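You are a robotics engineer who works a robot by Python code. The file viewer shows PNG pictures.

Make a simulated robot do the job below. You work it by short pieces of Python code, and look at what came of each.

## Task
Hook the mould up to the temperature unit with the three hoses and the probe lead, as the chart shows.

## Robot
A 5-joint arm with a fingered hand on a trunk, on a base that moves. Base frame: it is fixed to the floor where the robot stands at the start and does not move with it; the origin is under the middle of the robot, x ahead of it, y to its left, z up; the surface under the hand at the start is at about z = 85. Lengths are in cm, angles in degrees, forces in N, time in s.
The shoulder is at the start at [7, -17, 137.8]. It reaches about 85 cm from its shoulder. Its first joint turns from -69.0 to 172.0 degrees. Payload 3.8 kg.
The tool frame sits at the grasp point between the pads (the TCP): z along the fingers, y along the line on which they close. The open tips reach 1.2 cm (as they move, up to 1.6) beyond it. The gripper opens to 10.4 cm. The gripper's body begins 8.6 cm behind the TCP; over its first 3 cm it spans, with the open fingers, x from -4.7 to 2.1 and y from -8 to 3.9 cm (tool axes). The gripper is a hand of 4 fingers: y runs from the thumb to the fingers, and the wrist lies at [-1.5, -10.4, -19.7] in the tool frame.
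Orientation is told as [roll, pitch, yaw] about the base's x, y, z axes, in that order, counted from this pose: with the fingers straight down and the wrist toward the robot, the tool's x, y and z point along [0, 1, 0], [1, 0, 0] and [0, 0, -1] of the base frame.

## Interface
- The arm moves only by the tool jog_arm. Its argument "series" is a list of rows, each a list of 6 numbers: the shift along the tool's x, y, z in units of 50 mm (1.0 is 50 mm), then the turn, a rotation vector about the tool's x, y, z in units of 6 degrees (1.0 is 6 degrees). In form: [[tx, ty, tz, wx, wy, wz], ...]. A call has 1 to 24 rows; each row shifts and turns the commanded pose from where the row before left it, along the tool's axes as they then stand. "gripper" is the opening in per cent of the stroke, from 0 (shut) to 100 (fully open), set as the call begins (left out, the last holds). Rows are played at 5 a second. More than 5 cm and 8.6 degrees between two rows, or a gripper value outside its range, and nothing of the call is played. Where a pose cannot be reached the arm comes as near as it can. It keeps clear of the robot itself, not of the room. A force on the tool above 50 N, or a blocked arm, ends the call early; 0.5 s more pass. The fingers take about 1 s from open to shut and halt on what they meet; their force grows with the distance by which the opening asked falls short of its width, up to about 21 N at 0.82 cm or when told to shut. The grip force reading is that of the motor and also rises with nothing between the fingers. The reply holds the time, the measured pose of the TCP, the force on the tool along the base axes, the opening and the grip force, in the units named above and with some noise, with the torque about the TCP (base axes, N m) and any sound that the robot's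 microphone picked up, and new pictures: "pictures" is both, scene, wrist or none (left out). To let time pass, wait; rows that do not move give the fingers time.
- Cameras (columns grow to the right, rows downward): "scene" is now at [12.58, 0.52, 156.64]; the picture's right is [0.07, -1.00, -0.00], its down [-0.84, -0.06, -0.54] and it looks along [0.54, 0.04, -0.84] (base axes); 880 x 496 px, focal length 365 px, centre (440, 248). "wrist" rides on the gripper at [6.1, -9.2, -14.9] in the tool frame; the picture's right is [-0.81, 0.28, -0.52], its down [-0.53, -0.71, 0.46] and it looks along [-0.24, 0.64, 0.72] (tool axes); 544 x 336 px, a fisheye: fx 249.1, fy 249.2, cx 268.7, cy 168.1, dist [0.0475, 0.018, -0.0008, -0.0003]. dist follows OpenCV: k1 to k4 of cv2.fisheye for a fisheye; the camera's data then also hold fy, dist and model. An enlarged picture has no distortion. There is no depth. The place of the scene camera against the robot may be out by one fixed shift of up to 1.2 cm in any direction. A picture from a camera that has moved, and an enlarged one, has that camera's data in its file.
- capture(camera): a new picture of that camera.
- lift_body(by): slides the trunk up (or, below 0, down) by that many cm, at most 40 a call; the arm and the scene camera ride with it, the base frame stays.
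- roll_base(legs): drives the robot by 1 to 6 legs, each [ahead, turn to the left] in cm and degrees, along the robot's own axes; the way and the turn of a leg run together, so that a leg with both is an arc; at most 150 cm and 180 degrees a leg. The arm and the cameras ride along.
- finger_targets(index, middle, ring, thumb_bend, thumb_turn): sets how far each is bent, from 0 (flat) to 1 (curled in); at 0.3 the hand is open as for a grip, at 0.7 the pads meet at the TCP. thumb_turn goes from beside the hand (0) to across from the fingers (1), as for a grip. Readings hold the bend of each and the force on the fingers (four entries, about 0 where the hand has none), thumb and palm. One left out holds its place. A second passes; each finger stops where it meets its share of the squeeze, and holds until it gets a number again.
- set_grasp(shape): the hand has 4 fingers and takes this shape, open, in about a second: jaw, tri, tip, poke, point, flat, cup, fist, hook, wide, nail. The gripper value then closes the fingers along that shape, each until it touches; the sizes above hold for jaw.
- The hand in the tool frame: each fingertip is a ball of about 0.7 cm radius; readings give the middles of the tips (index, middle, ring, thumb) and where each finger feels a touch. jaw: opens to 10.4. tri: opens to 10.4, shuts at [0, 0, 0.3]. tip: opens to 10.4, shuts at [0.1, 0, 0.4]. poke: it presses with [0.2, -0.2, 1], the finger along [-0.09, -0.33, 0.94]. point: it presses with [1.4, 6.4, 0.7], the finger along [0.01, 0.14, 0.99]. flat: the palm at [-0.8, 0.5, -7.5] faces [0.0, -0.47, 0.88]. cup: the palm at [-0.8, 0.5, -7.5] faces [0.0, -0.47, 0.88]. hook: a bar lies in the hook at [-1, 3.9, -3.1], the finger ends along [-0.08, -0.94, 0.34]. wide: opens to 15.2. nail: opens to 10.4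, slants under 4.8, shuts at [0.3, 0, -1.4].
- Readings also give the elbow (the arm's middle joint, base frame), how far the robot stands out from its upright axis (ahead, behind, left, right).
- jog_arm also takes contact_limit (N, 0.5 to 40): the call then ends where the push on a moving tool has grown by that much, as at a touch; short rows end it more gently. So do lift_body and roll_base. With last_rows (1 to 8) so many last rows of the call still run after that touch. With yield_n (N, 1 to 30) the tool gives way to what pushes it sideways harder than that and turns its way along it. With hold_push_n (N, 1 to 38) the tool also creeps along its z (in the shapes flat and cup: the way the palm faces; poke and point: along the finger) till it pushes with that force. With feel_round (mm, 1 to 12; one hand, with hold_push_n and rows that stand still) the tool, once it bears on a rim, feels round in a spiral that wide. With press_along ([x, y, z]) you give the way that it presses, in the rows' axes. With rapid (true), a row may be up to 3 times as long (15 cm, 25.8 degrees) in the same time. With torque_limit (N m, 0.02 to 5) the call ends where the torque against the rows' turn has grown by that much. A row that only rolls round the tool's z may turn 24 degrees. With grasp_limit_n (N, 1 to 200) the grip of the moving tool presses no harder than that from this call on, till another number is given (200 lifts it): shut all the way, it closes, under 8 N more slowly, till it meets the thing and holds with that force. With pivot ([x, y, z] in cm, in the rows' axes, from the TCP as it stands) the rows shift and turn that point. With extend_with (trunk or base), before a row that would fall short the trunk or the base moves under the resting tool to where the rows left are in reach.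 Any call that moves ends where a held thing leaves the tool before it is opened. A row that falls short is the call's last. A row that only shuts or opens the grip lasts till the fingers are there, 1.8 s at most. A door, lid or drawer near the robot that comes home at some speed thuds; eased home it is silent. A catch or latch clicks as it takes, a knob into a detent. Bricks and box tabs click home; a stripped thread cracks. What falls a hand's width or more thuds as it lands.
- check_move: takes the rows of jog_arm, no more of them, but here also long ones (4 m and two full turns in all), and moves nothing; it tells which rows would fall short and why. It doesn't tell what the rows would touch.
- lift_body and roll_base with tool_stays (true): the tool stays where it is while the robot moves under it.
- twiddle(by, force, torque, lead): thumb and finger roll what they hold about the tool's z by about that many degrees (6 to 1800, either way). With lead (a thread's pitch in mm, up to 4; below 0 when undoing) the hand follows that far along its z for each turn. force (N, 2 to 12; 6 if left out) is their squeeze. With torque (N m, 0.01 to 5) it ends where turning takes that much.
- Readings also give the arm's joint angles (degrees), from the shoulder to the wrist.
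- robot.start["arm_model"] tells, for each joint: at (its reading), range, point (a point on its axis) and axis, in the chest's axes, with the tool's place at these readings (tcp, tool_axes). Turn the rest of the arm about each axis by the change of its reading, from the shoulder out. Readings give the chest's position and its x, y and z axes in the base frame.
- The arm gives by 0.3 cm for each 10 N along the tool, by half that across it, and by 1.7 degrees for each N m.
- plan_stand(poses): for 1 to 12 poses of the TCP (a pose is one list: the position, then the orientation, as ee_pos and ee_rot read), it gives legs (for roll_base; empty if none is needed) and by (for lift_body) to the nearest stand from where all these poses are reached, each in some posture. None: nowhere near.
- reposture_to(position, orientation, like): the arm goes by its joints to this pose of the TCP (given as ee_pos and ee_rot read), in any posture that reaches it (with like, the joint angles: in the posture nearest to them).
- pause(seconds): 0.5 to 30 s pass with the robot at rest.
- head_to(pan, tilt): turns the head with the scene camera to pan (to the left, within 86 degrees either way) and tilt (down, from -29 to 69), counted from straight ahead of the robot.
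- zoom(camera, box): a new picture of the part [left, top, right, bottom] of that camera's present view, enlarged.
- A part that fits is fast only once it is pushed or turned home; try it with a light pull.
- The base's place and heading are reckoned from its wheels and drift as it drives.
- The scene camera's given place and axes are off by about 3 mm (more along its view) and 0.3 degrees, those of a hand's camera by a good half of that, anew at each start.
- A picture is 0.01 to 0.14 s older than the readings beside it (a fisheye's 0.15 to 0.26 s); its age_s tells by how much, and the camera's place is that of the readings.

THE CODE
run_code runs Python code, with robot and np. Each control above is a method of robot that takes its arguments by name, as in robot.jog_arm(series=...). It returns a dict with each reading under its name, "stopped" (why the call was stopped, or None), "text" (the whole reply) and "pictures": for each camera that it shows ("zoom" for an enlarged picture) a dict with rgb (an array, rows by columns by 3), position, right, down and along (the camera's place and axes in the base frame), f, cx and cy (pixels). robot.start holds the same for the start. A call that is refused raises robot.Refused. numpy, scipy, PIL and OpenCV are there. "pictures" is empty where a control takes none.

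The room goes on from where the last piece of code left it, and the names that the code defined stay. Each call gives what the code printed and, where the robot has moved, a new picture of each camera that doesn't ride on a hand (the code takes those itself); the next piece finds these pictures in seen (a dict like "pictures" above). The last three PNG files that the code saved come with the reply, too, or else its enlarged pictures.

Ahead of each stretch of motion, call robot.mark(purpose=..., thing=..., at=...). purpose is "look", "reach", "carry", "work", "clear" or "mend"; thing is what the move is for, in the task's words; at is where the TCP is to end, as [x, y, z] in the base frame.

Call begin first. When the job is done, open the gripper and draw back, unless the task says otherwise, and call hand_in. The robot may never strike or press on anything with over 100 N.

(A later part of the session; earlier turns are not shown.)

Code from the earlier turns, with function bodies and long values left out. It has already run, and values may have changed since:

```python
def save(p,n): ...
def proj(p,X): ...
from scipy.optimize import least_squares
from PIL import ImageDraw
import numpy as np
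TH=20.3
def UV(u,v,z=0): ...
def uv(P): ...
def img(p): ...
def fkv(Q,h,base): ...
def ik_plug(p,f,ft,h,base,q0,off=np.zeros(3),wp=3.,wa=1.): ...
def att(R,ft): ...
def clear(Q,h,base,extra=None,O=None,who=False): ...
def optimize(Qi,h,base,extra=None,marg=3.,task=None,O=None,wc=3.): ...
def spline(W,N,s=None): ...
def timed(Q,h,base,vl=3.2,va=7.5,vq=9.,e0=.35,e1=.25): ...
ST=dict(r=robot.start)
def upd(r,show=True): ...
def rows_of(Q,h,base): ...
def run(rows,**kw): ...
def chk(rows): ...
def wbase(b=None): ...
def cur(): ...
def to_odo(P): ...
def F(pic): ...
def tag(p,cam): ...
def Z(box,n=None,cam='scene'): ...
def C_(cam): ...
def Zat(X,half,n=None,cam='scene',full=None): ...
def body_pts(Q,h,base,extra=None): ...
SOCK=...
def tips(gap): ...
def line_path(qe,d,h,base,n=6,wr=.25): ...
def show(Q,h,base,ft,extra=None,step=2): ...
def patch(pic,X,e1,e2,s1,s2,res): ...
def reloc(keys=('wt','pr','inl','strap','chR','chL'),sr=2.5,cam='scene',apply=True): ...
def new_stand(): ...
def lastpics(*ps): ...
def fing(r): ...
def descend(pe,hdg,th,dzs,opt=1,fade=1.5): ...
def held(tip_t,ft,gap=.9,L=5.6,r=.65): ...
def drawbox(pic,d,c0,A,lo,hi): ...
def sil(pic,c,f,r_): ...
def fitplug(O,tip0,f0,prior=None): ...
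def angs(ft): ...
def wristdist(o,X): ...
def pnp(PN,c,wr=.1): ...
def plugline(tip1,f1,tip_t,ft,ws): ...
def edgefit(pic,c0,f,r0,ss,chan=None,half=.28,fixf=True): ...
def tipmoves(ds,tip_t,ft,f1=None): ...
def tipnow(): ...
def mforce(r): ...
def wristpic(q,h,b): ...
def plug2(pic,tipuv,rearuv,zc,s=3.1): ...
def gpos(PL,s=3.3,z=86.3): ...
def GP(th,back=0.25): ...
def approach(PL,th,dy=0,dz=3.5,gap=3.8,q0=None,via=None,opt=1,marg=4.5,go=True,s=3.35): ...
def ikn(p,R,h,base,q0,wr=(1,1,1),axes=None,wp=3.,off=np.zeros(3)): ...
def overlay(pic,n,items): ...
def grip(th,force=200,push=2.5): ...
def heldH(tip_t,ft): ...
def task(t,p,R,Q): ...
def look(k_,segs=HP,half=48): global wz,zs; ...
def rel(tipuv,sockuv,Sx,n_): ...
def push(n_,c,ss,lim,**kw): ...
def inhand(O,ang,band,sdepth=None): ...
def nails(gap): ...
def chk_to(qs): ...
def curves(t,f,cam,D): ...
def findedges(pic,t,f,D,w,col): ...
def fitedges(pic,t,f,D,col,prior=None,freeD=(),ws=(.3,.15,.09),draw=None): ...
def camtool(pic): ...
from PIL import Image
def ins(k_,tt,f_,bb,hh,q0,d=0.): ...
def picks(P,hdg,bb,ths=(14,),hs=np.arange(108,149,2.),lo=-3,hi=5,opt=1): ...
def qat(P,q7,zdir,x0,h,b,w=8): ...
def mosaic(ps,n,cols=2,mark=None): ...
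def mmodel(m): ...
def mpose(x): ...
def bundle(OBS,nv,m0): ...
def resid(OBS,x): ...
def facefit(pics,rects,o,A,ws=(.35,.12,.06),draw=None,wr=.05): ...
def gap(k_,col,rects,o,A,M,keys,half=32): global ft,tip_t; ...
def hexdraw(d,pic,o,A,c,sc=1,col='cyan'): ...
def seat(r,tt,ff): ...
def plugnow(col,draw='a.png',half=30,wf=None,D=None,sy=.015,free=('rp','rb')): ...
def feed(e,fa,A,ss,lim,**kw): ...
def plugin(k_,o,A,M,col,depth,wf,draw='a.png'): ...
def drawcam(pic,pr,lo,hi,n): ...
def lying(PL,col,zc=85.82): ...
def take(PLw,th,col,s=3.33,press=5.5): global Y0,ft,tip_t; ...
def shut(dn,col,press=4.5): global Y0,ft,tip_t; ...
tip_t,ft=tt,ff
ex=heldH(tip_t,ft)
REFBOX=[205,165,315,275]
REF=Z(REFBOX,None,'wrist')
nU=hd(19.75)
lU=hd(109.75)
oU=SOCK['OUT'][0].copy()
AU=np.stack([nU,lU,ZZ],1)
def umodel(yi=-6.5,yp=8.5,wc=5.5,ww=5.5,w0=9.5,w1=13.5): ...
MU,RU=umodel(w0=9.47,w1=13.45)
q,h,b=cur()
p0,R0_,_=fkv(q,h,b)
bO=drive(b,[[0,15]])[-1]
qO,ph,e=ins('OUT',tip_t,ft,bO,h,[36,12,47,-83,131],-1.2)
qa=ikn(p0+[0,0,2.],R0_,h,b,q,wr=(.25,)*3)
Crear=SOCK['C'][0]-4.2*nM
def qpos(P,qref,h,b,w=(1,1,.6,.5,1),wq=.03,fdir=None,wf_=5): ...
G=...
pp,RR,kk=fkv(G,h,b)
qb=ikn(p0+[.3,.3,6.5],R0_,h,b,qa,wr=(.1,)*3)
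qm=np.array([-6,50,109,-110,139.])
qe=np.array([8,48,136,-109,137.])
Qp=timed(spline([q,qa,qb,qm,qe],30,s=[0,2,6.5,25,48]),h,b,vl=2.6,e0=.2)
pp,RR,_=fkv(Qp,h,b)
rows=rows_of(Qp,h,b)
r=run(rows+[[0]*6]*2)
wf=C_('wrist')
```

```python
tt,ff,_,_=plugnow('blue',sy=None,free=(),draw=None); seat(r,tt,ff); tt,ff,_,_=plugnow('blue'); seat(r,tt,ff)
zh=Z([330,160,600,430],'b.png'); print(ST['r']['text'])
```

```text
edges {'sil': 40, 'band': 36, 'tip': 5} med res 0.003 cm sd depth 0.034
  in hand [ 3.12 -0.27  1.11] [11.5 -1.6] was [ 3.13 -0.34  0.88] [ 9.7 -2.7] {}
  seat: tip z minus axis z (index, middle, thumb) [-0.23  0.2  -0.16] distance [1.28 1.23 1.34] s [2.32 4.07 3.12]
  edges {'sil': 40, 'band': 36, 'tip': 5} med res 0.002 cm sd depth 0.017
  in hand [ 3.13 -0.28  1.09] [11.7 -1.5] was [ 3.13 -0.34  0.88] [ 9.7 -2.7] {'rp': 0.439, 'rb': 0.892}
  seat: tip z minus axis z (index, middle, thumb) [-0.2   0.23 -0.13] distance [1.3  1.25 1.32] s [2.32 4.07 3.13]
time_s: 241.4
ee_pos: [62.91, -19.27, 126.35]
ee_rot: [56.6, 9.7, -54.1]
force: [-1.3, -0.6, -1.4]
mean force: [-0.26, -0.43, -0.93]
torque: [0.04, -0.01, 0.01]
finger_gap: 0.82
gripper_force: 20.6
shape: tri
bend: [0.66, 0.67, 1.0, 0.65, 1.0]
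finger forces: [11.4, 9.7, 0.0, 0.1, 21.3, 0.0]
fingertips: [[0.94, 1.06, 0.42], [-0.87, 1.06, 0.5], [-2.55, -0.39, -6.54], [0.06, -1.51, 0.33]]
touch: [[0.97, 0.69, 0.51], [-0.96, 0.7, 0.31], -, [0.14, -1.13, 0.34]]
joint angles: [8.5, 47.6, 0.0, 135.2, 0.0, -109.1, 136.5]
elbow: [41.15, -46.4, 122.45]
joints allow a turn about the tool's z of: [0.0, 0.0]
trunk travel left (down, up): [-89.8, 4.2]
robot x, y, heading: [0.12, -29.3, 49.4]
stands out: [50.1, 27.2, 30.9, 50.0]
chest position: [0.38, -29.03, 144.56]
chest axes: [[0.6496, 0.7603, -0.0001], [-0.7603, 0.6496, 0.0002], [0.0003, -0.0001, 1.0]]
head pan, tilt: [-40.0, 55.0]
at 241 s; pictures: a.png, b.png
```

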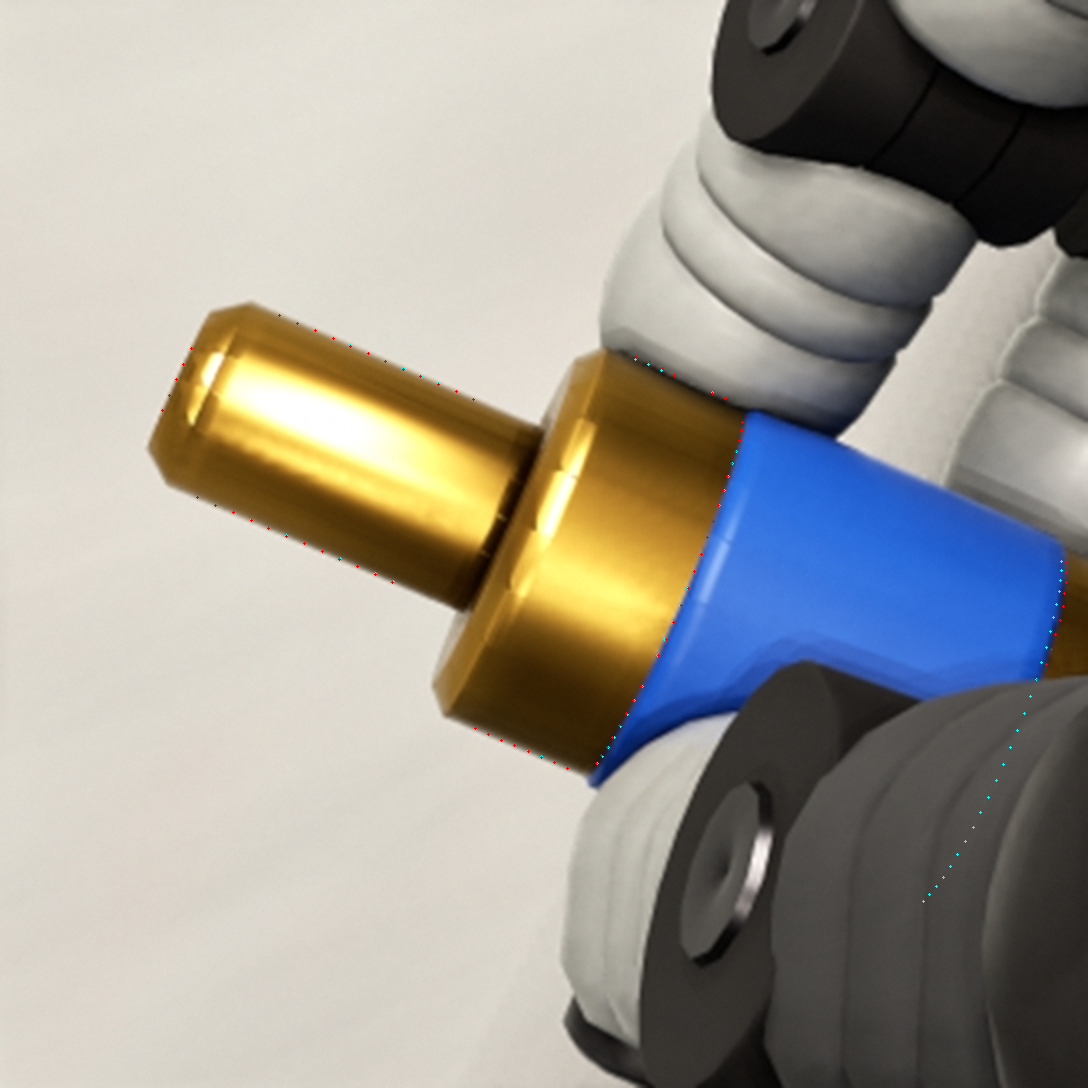

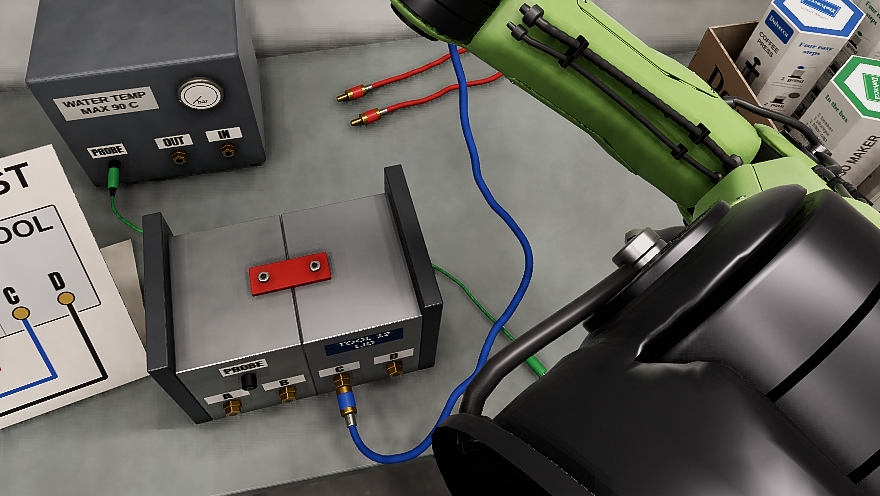

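```python
tip_t,ft=tt,ff; ex=heldH(tip_t,ft)
r=upd(robot.roll_base(legs=[[0,14.5]])); fing(r); new_stand(); reloc(sr=3); q,h,b=cur(); print(b,uv(b),b[2]-TH); p,R,_=fkv(q,h,b); print(p,'span',np.linalg.norm(p-2.6*R@ft-Crear))
zh=Zat(UV(33,-25,100),130,'b.png')
```

```text
t 242.8 stop None pos [58.49, -4.34, 126.43] rot [56.6, 9.6, -40.0] F [-0.7, 0.6, -0.8] gap 0.88 gf 15.0 q [   8.3   47.7  135.3 -109.1  136.7] base [  0.41 -29.08  63.8 ] h 144.56
    ['touch: [[0.87, 0.56, 0.48], [-0.92, 0.72, 0.27], -, [0.06, -1.0, 0.4]]']
   tips [[0.9, 1.08, 0.44], [-0.87, 1.06, 0.5], [-2.55, -0.39, -6.54], [0.17, -1.53, 0.34]] ff [8.8, 6.8, 0.1, 0.1, 16.0, 0.0] bend [0.67, 0.67, 1.0, 0.64, 1.0]
   wt 0.97 -0.36 0.04;   pr 0.98 -0.36 0.04;   inl 0.98 -0.32 -0.04;   strap 0.8 -0.2 -0.08;   chR 0.97 -0.28 0.0;   chL 0.98 -0.36 0.12;
 drift [-0.52 -0.03 -0.66] res 0.01 6
[ -0.11 -29.11  63.14] [-10.2  -27.26] 42.83740510588633
[ 58.38  -4.89 126.4 ] span 46.88756122773069
at 243 s; pictures: scene, b.png
```

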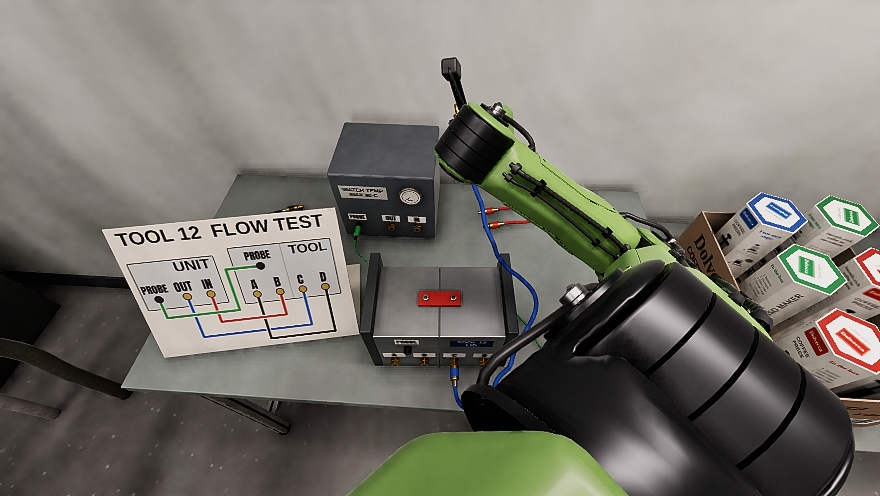

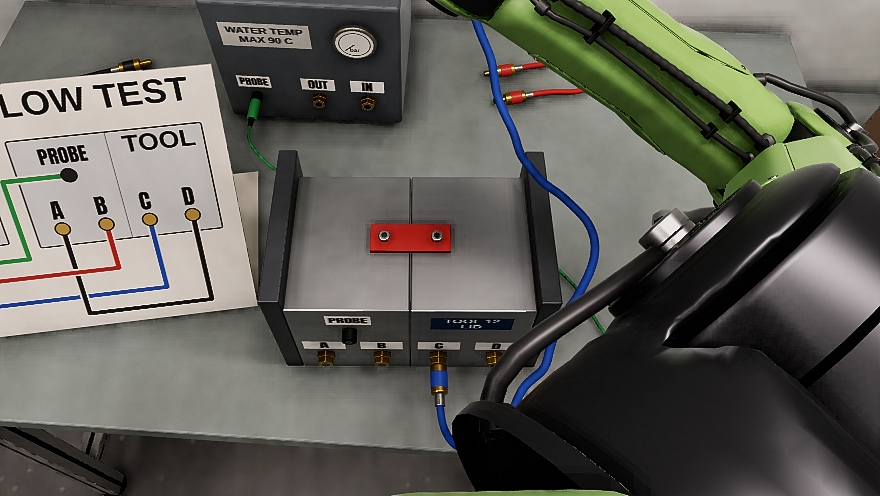

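```python
tt,ff,_,_=plugnow('blue',sy=None,free=(),draw=None); seat(r,tt,ff); tt,ff,_,_=plugnow('blue'); seat(r,tt,ff)
Z(REFBOX,'b.png','wrist')
```

```text
edges {'sil': 40, 'band': 36, 'tip': 5} med res 0.005 cm sd depth 0.024
  in hand [ 3.14 -0.33  1.05] [12.3 -1.6] was [ 3.13 -0.28  1.09] [11.7 -1.5] {}
  seat: tip z minus axis z (index, middle, thumb) [-0.11  0.32 -0.06] distance [1.35 1.32 1.29] s [2.36 4.07 3.02]
  edges {'sil': 40, 'band': 36, 'tip': 5} med res 0.003 cm sd depth 0.017
  in hand [ 3.13 -0.3   1.1 ] [11.5 -1.9] was [ 3.13 -0.28  1.09] [11.7 -1.5] {'rp': 0.44, 'rb': 0.898}
  seat: tip z minus axis z (index, middle, thumb) [-0.18  0.22 -0.16] distance [1.32 1.25 1.34] s [2.36 4.08 3.01]
at 243 s; pictures: a.png, b.png
```

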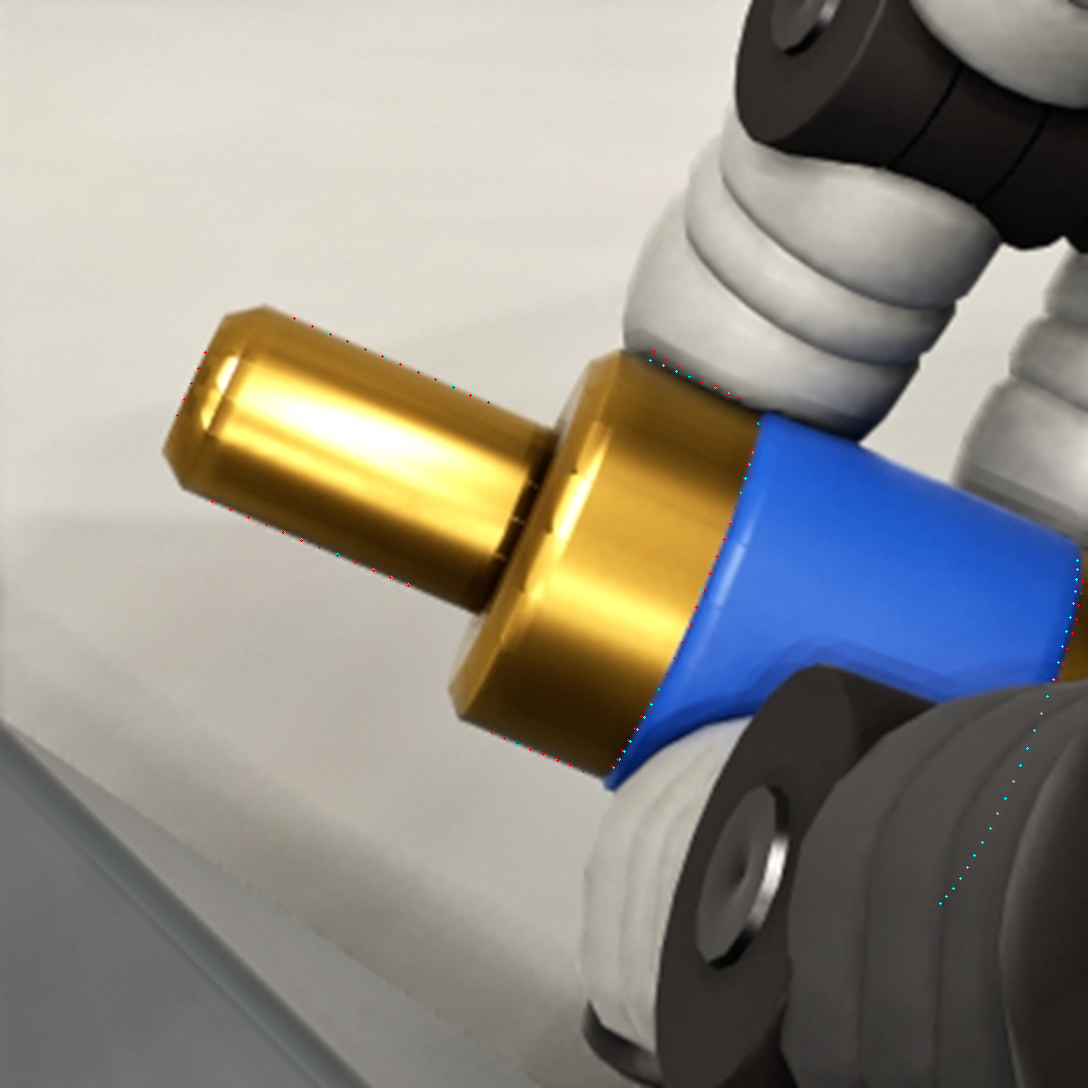

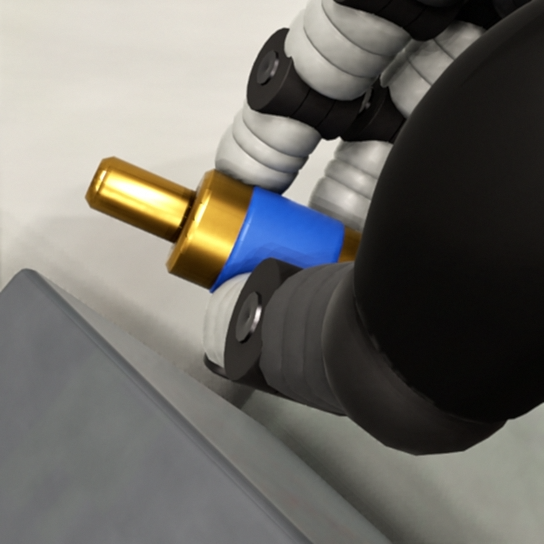

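```python
tip_t,ft=tt,ff; ex=heldH(tip_t,ft); q,h,b=cur()
Pt=np.array([56,6,138.5]); fd=Pt-Crear; fd/=np.linalg.norm(fd); fd=fd+[0,0,.2]; fd/=np.linalg.norm(fd)
qh=qpos(Pt,np.array([28,32,125,-100,137.]),h,b,fdir=fd,wf_=3); p,R,k=fkv(qh,h,b); print(qh,p,att(R,ft),'span',np.linalg.norm(p-2.6*R@ft-Crear),k['El'])
Qp=timed(spline([q,qh],10),h,b,vl=2.0); show(Qp,h,b,ft,ex,2); rows=rows_of(Qp,h,b); chk(rows)
```

```text
[ 28.6   33.66 132.25 -99.61 129.55] [ 56.     6.   138.49] [33.9 61.1 41.5] span 58.40128225932513 [ 42.24 -24.62 121.18]
0 [   8.   48.  135. -109.  137.] [ 58.4  -4.9 126.4] [42.5 44.7 13.5] 17.0
2 [  12.   45.  135. -108.  136.] [ 58.2  -3.  127.9] [41.7 47.2 17.3] 15.7
4 [  16.   42.  134. -105.  134.] [ 57.8  -0.3 130.4] [40.2 50.9 23.2] 13.9
6 [  21.   39.  133. -103.  132.] [ 57.2   2.2 133.2] [38.3 54.7 29.4] 12.7
8 [  25.   36.  133. -101.  131.] [ 56.6   4.4 136. ] [36.2 58.2 35.7] 12.0
10 [  28.   34.  132. -100.  130.] [ 56.1   5.7 138. ] [34.5 60.5 40.2] 11.9
11 [  29.   34.  132. -100.  130.] [ 56.    6.  138.5] [33.9 61.1 41.5] 11.9
{}
every row is in reach
fingertips at the last pose, as now bent (base frame): [[57.5, 6.8, 138.9], [56.7, 6.6, 137.1], [52.6, 0.6, 137.6], [54.8, 7.6, 139.0]]
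at 243 s; pictures: scene
```

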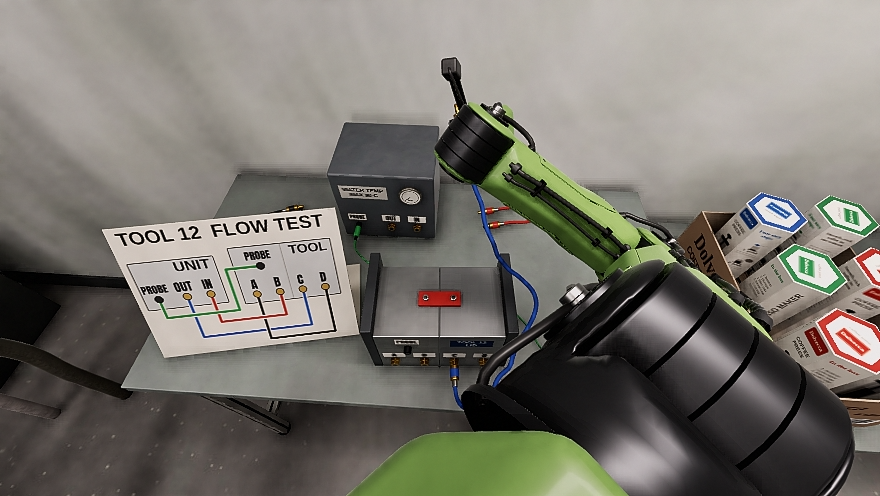

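```python
r=run(rows[:7]); fing(r); save(C_('scene'),'s.png')
if np.linalg.norm(r['force'])<2.6:
    r=run(rows[7:],contact_limit=2.5); fing(r)
zh=Zat(UV(33,-25,100),130,'b.png'); q,h,b=cur(); p,R,_=fkv(q,h,b); print(p,'span',np.linalg.norm(p-2.6*R@ft-Crear))
tt,ff,_,_=plugnow('blue',draw=None); seat(r,tt,ff)
```

```text
t 244.7 stop None pos [56.93, 4.08, 134.58] rot [71.4, 17.4, -28.1] F [0.4, 0.7, -0.8] gap 0.89 gf 20.7 q [  23.2   37.4  133.1 -102.2  131.5] base [  0.37 -28.98  63.78] h 144.56
    ['touch: [[0.89, 0.55, 0.48], [-0.83, 0.74, 0.29], -, [0.09, -1.07, 0.38]]', "joints allow a turn about the tool's z of: [0.0, 0.0]"]
   tips [[0.95, 1.05, 0.34], [-0.89, 1.15, 0.31], [-2.55, -0.39, -6.54], [0.17, -1.53, 0.34]] ff [10.9, 9.8, 0.0, 0.1, 21.0, 0.1] bend [0.67, 0.67, 1.0, 0.65, 1.0]
t 247.0 stop None pos [55.95, 6.75, 138.75] rot [77.5, 18.6, -22.7] F [-1.7, -0.5, -1.2] gap 0.89 gf 20.8 q [ 28.8  33.5 132.4 -99.9 129.4] base [  0.37 -29.    63.78] h 144.56
    ['touch: [[0.9, 0.68, 0.57], [-0.77, 0.7, 0.27], -, [0.19, -1.13, 0.43]]', "joints allow a turn about the tool's z of: [0.0, 0.0]"]
   tips [[0.95, 1.05, 0.34], [-0.89, 1.15, 0.31], [-2.55, -0.39, -6.54], [0.17, -1.53, 0.34]] ff [10.8, 9.7, 0.0, 0.0, 20.9, 0.1] bend [0.67, 0.67, 1.0, 0.65, 1.0]
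[ 55.87   6.06 138.59] span 58.44276527958341
  edges {'sil': 40, 'band': 36, 'tip': 5} med res 0.003 cm sd depth 0.020
  in hand [ 3.11 -0.27  1.18] [12.8 -1.3] was [ 3.13 -0.3   1.1 ] [11.5 -1.9] {'rp': 0.438, 'rb': 0.892}
  seat: tip z minus axis z (index, middle, thumb) [-0.33  0.04 -0.17] distance [1.31 1.33 1.34] s [2.32 4.12 3.02]
at 247 s; pictures: scene, s.png, b.png
```

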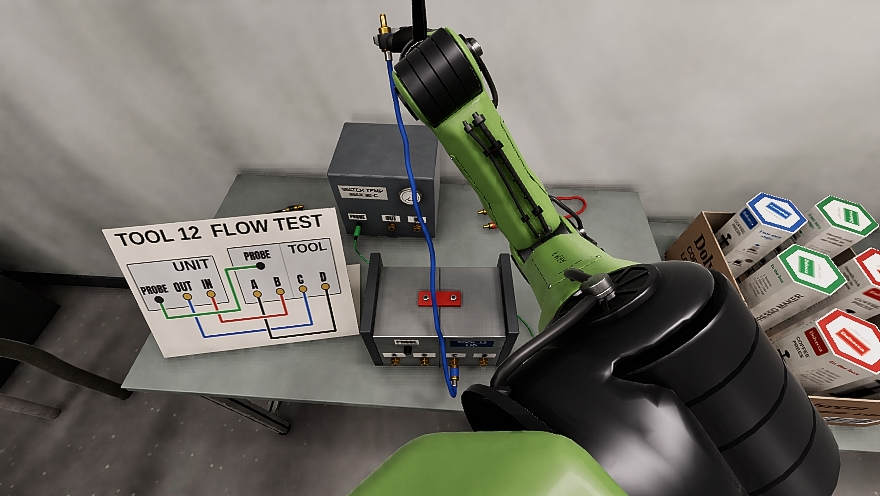

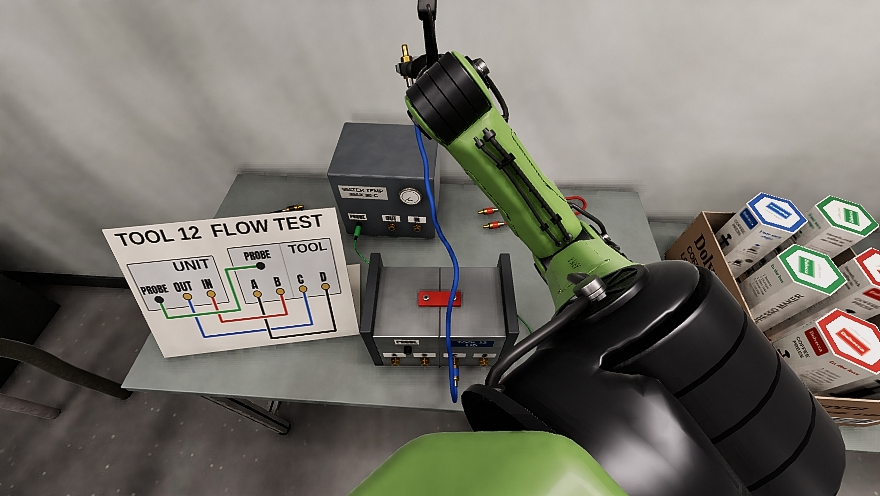

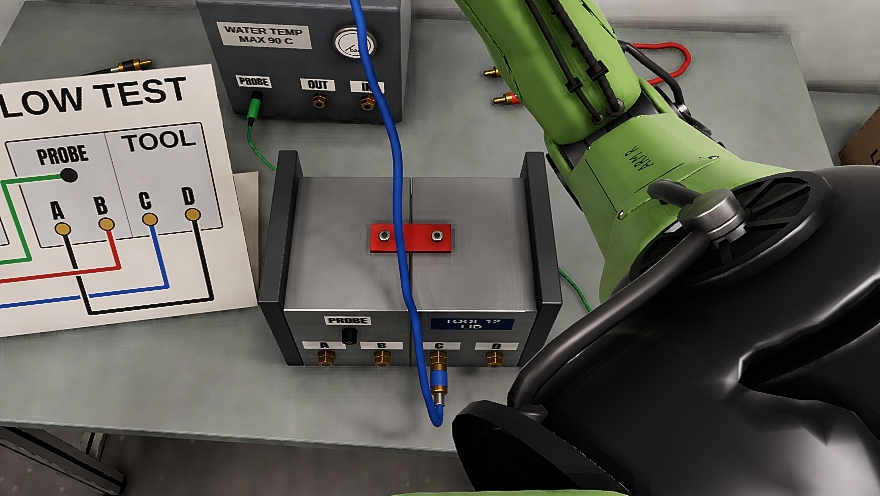

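```python
tip_t,ft=tt,ff; ex=heldH(tip_t,ft); q,h,b=cur()
So=SOCK['OUT'][0]+[.05,.1,.05]
qO=ik_plug(So-1.1*nU,nU,ft,h,b,qO,off=tip_t); print(qO,att(fkv(qO,h,b)[1],ft),clear(qO,h,b,ex,who=True))
qn=ik_plug(So-1.9*nU+[0,0,2.2]-.4*lU,(nU+[0,0,.05])/np.linalg.norm(nU+[0,0,.05]),ft,h,b,qO,off=tip_t)
qv=qpos(np.array([54,1.,118]),(q+qn)/2,h,b); print(qv,fkv(qv,h,b)[0])
Qs=optimize(spline([q,qv,qn],20),h,b,ex,marg=3.,task=lambda t,p,R,Q:.5*(p[8,:2]-[54,1.]))
Qp=timed(spline(np.vstack([Qs,qO]),40,s=np.r_[0,np.cumsum(np.linalg.norm(np.diff(fkv(np.vstack([Qs,qO]),h,b)[0],axis=0),axis=1))]),h,b,vl=3.3,va=8,vq=10); show(Qp,h,b,ft,ex,1); rows=rows_of(Qp,h,b); chk(rows)
```

```text
[ 29.98  11.    56.61 -82.49 136.62] [19.8 -0.  33.1] {'table': (4.3, (17,)), 'plateL': (4.0, (2,)), 'unit': (1.9, (5,)), 'gauge': (3.5, (5,)), 'chart': (4.0, (0,)), 'sOUT': (1.0, (19,)), 'sIN': (3.1, (11,))}
[  13.25   28.49  125.58 -110.    133.1 ] [ 54.02   1.04 117.99]
0 [  29.   34.  132. -100.  129.] [ 55.9   6.1 138.6] [34.4 59.6 39.4] 11.9
1 [  28.   33.  132. -101.  129.] [ 55.9   5.8 137. ] [35.6 57.2 37.2] 11.5
2 [  26.   33.  132. -103.  128.] [ 55.8   5.3 134.5] [37.1 53.2 34.2] 10.9
3 [  24.   32.  131. -105.  127.] [ 55.7   4.7 131.3] [38.3 48.2 31.2] 10.2
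4 [  22.   31.  129. -107.  126.] [ 55.5   4.  128.1] [39.1 43.1 28.8] 9.5
5 [  20.   30.  128. -109.  125.] [ 55.3   3.3 125. ] [39.3 38.1 27. ] 8.9
6 [  18.   29.  126. -110.  125.] [ 55.    2.7 121.8] [39.2 33.1 25.7] 8.2
7 [  17.   28.  123. -111.  124.] [ 54.7   2.2 118.6] [38.8 28.1 24.9] 7.6
8 [  16.   26.  119. -111.  124.] [ 54.3   1.8 115.4] [37.9 23.4 24.6] 7.0
9 [  15.   24.  115. -110.  124.] [ 54.    1.9 112.1] [36.4 18.9 25. ] 6.5
10 [  16.   22.  109. -109.  125.] [ 53.6   2.3 108.9] [34.6 14.8 25.8] 4.8
11 [  16.   20.  103. -107.  126.] [ 53.3   3.2 105.8] [32.5 11.3 26.9] 3.4
12 [  18.   18.   96. -104.  128.] [ 53.1   4.3 102.8] [30.1  8.3 28.3] 3.2
13 [  19.   16.   89. -100.  130.] [52.8  5.7 99.9] [27.4  6.  29.9] 3.0
14 [ 22.  14.  81. -95. 133.] [52.7  7.3 97.1] [24.4  4.3 31.7] 3.7
15 [ 24.  12.  72. -89. 136.] [52.5  9.  94.5] [21.3  3.3 33.7] 3.2
16 [ 26.  11.  65. -85. 138.] [52.6 10.  92.7] [19.5  2.3 34.5] 1.8
17 [ 28.  11.  60. -83. 137.] [52.9 10.3 91.8] [19.6  1.  33.7] 1.2
18 [ 30.  11.  57. -82. 137.] [53.1 10.4 91.2] [19.8 -0.  33.1] 1.0
{'table': (4.3, (18, 17)), 'mould': (5.5, (16, 3)), 'plateL': (3.4, (16, 2)), 'plateR': (5.8, (12, 27)), 'unit': (1.9, (18, 5)), 'gauge': (3.0, (13, 19)), 'chart': (4.0, (18, 0)), 'sOUT': (1.0, (18, 19)), 'sIN': (3.1, (18, 11))}
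every row is in reach
fingertips at the last pose, as now bent (base frame): [[54.4, 10.7, 90.4], [52.7, 10.2, 90.1], [50.5, 7.0, 96.3], [52.9, 12.5, 91.8]]
at 247 s; pictures: scene
```

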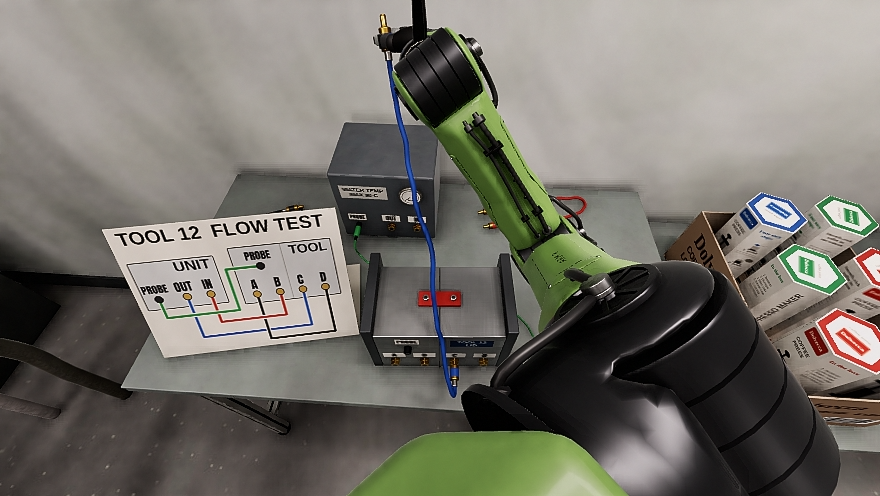

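```python
r=run(rows+[[0]*6]*3); fing(r)
zh=Zat(UV(40,-20,98),110,'b.png')
wf=C_('wrist'); save(wf,'w.png')
```

```text
t 251.7 stop None pos [53.29, 11.05, 91.16] rot [12.0, 33.0, -71.4] F [-0.5, 0.1, 0.0] gap 1.04 gf 14.7 q [ 29.9  11.1  56.6 -82.4 136.9] base [  0.38 -29.01  63.78] h 144.56
    ['mean force: [-0.23, 0.02, -0.45]', 'touch: [[0.87, 0.64, 0.47], [-0.97, 0.79, 0.32], -, [-0.15, -1.16, 0.29]]', "joints allow a turn about the tool's z of: [0.0, 0.0]"]
   tips [[0.75, 1.03, 0.34], [-1.08, 1.22, 0.37], [-2.55, -0.39, -6.54], [-0.1, -1.61, 0.29]] ff [7.3, 7.5, 0.1, 0.0, 15.0, 0.0] bend [0.67, 0.67, 1.0, 0.64, 1.0]
at 252 s; pictures: scene, b.png, w.png
```

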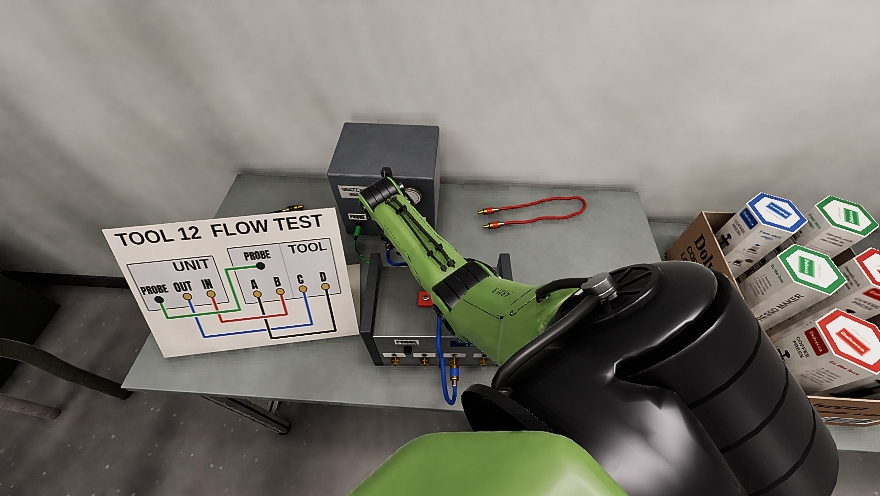

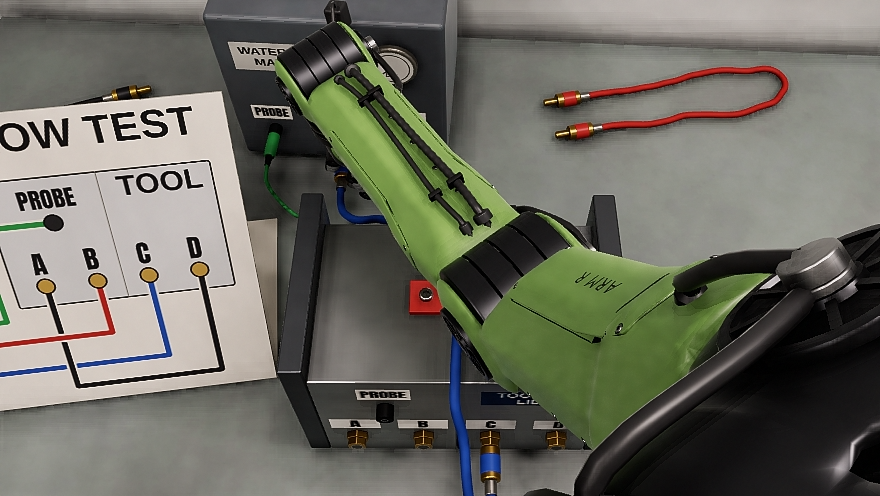

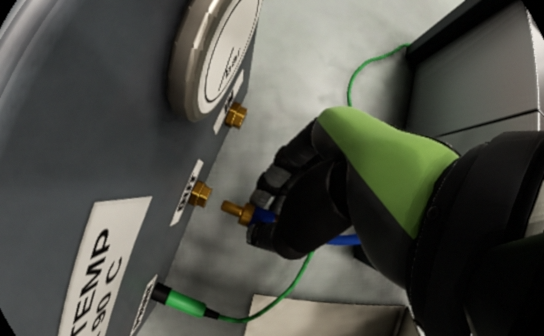

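```python
def gapU(k_,col,mark=True):
    wf=C_('wrist'); ps=[Zat(oU+AU@(MU[k]+[1.2,0,2.3]),38,None,'wrist',wf) for k in ('UP','OUT','IN')]+[Zat(oU+AU@[1.2,2.5,10.5],70,None,'wrist',wf)]
    o2,A_=facefit(ps,RU,oU,AU,ws=(.5,.25,.12,.06)); o2b,A_b=facefit(ps[:3],RU[:3],o2,A_,ws=(.12,.06))
    tf,f_,_,_=plugnow(col,wf=wf,sy=None,free=(),draw=None); tt,ff,t,f=plugnow(col,wf=wf); p1,R1=camtool(ps[0])
    for x in (tf,tt): e=A_.T@(p1+R1@x-(o2+A_@MU[k_])); print('tip-socket',e)
    fa=A_.T@R1@ff; print('yaw/pitch',np.degrees([np.arctan2(fa[1],fa[0]),np.arcsin(fa[2])]),'cam',A_.T@(F(wf)['position']-o2)-MU[k_])
    wz=Zat(o2+A_@(MU[k_]-[.5,0,0]),36,None,'wrist',wf); im=img(wz).resize((1088,1088),Image.BICUBIC); d=ImageDraw.Draw(im); hexdraw(d,wz,o2,A_,MU[k_],2)
    for s in (-.5,-1,-1.5,-2,-2.5): u,v=proj(F(wz),o2+A_@(MU[k_]+[s,0,0]))[0]*2; d.ellipse([u-3,v-3,u+3,v+3],fill='red')
    im.save('b.png'); return e,fa,tt,ff
e,fa,tt,ff=gapU('OUT','blue'); seat(r,tt,ff)
```

```text
face: n 160 med 0.002 offset [ 0.12 -0.01  0.15  0.09 -0.03 -0.1 ] sd [0.   0.   0.01]
  face: n 95 med 0.001 offset [ 0.   -0.   -0.   -0.02  0.   -0.01] sd [0.   0.   0.01]
  edges {'sil': 40, 'band': 32, 'tip': 5} med res 0.005 cm sd depth 0.030
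  in hand [ 3.01 -0.3   1.21] [15.  -1.7] was [ 3.11 -0.27  1.18] [12.8 -1.3] {}
  edges {'sil': 40, 'band': 33, 'tip': 5} med res 0.004 cm sd depth 0.021
  in hand [ 3.   -0.27  1.26] [13.5 -1.3] was [ 3.11 -0.27  1.18] [12.8 -1.3] {'rp': 0.432, 'rb': 0.863}
tip-socket [-1.05  0.03 -0.19]
tip-socket [-1.04  0.03 -0.25]
yaw/pitch [ 0.26 -0.4 ] cam [-1.48 -1.56 18.52]
  seat: tip z minus axis z (index, middle, thumb) [-0.35  0.1  -0.22] distance [1.3  1.4  1.43] s [2.43 4.21 3.21]
at 252 s; pictures: a.png, b.png
```

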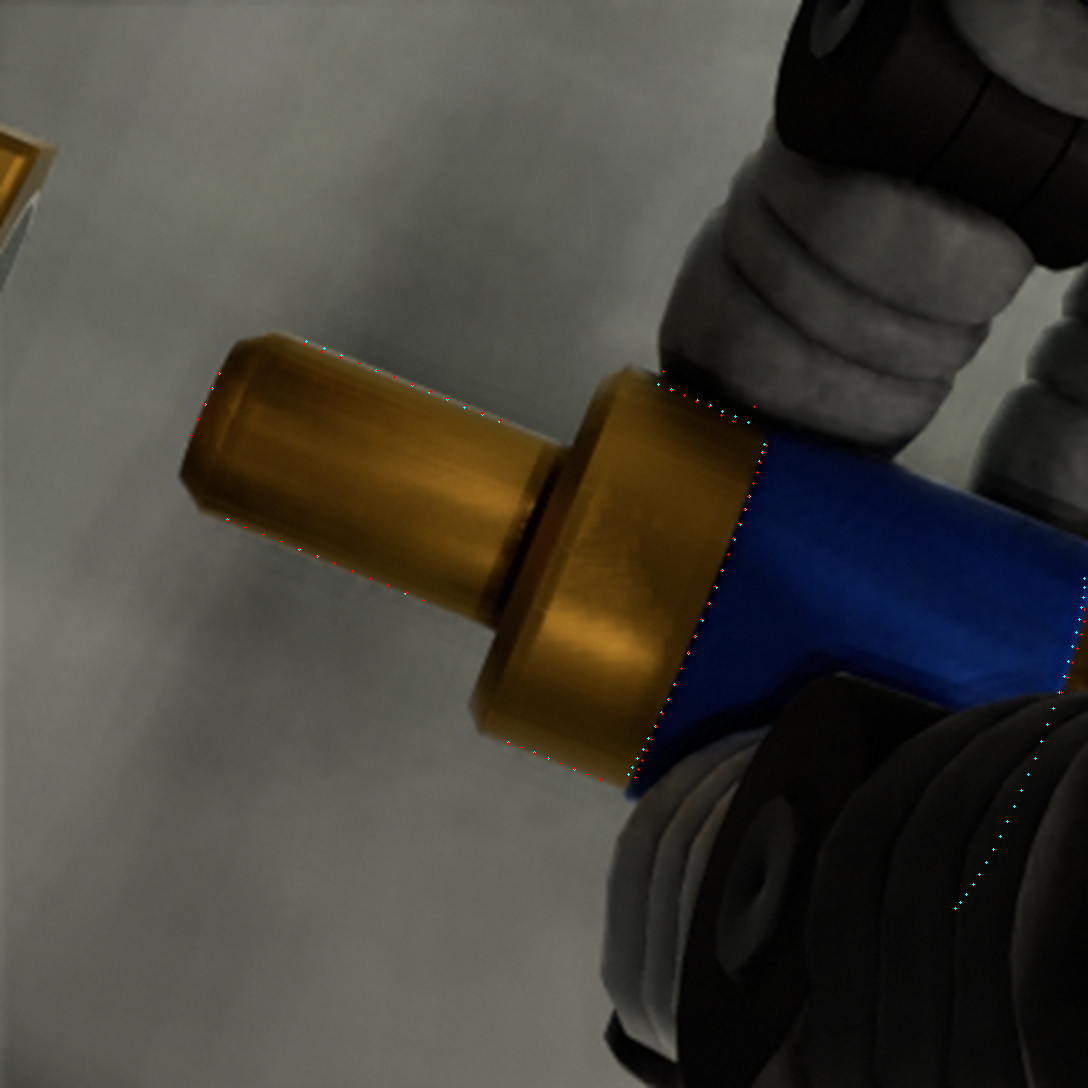

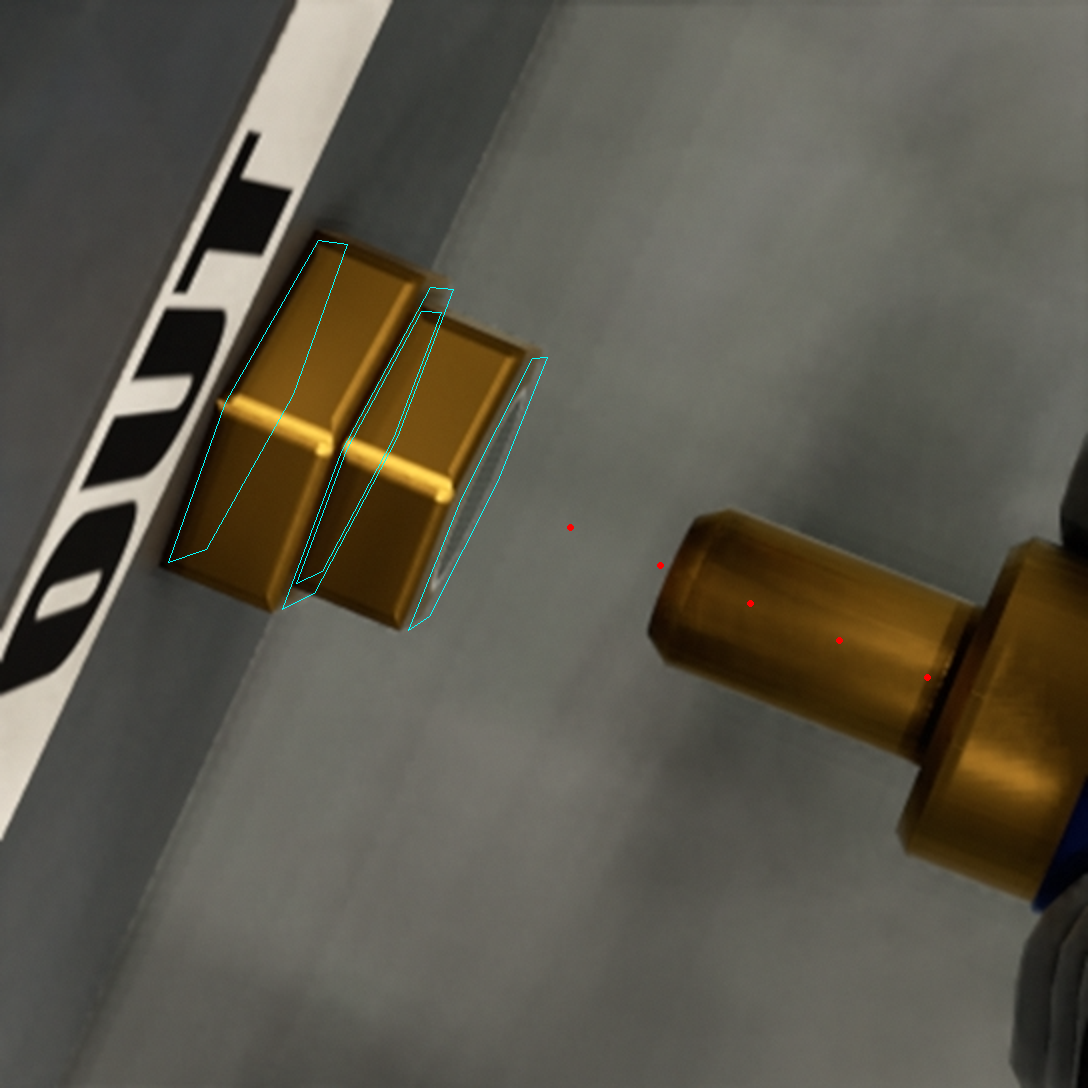

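```python
tip_t,ft=tt,ff; robot.mark(purpose='work',thing='blue hose into OUT',at=to_odo(SOCK['OUT'][0]-1.9*nU))
r=feed(np.array([0,0,-.2]),fa,AU,[.3,.65,.95,1.2,1.45,1.7,1.95,2.2],4); fing(r)
wz=Zat(SOCK['OUT'][0]-1.2*nU,44,'b.png','wrist')
```

```text
t 253.5 stop stopped in row 6: the force on the tool changed by as much as was asked; the commanded pose now lies on the row's line, as far along as the tool got pos [54.4, 11.34, 91.41] rot [12.8, 33.2, -71.0] F [-1.1, -1.1, 0.2] gap 0.84 gf 20.2 q [ 32.   11.6  53.  -80.4 136.3] base [  0.24 -29.08  63.78] h 144.48
    ['touch: [[0.72, 0.55, 0.4], [-0.91, 0.72, 0.34], -, [-0.1, -1.07, 0.41]]', "joints allow a turn about the tool's z of: [0.0, 0.0]", "stopped in row 6: the force on the tool changed by as much as was asked; the commanded pose now lies on the row's line, as far along as the tool got"]
moved [1.11 0.04 0.08] F [-1.41 -0.66  0.2 ] [9.5, 9.1, 0.0, 0.1, 18.3, 0.0]
   tips [[0.79, 0.95, 0.44], [-0.87, 1.22, 0.38], [-2.55, -0.39, -6.54], [-0.13, -1.5, 0.31]] ff [9.5, 9.1, 0.0, 0.1, 18.3, 0.0] bend [0.67, 0.67, 1.0, 0.65, 1.0]
at 253 s; pictures: scene, b.png
```

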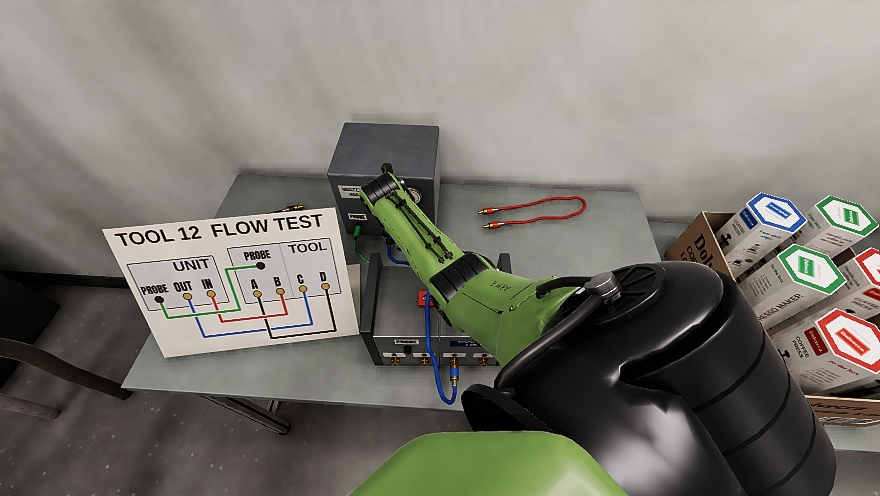

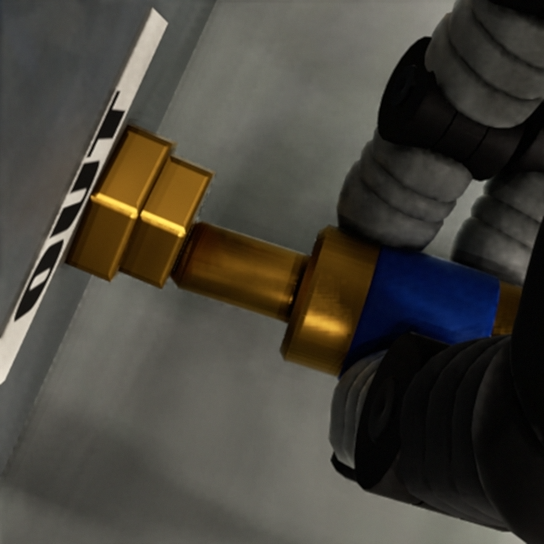

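```python
e,fa,tt,ff=gapU('OUT','blue'); seat(r,tt,ff); print(robot.capture(camera='wrist')['pictures']['wrist'].get('age_s'))
```

```text
face: n 135 med 0.004 offset [ 0.04  0.05  0.25  0.19 -0.15 -0.21] sd [0.   0.   0.02]
  face: n 76 med 0.004 offset [ 0.   -0.   -0.02 -0.04 -0.03 -0.  ] sd [0.   0.01 0.03]
  edges {'sil': 38, 'band': 38, 'tip': 0} med res 0.004 cm sd depth 0.059
  in hand [ 2.73 -0.32  1.65] [19.  -3.7] was [ 3.   -0.27  1.26] [13.5 -1.3] {}
  edges {'sil': 38, 'band': 38, 'tip': 0} med res 0.003 cm sd depth 0.036
  in hand [ 2.8  -0.42  1.48] [18.5 -4. ] was [ 3.   -0.27  1.26] [13.5 -1.3] {'rp': 0.433, 'rb': 0.889}
tip-socket [-0.01  0.33 -0.47]
tip-socket [ 0.02  0.31 -0.26]
yaw/pitch [ 5.39 -2.68] cam [-0.4  -1.55 18.64]
  seat: tip z minus axis z (index, middle, thumb) [-0.31  0.14 -0.2 ] distance [1.26 1.38 1.31] s [2.32 3.93 3.06]
0.217
at 253 s; pictures: a.png, b.png
```

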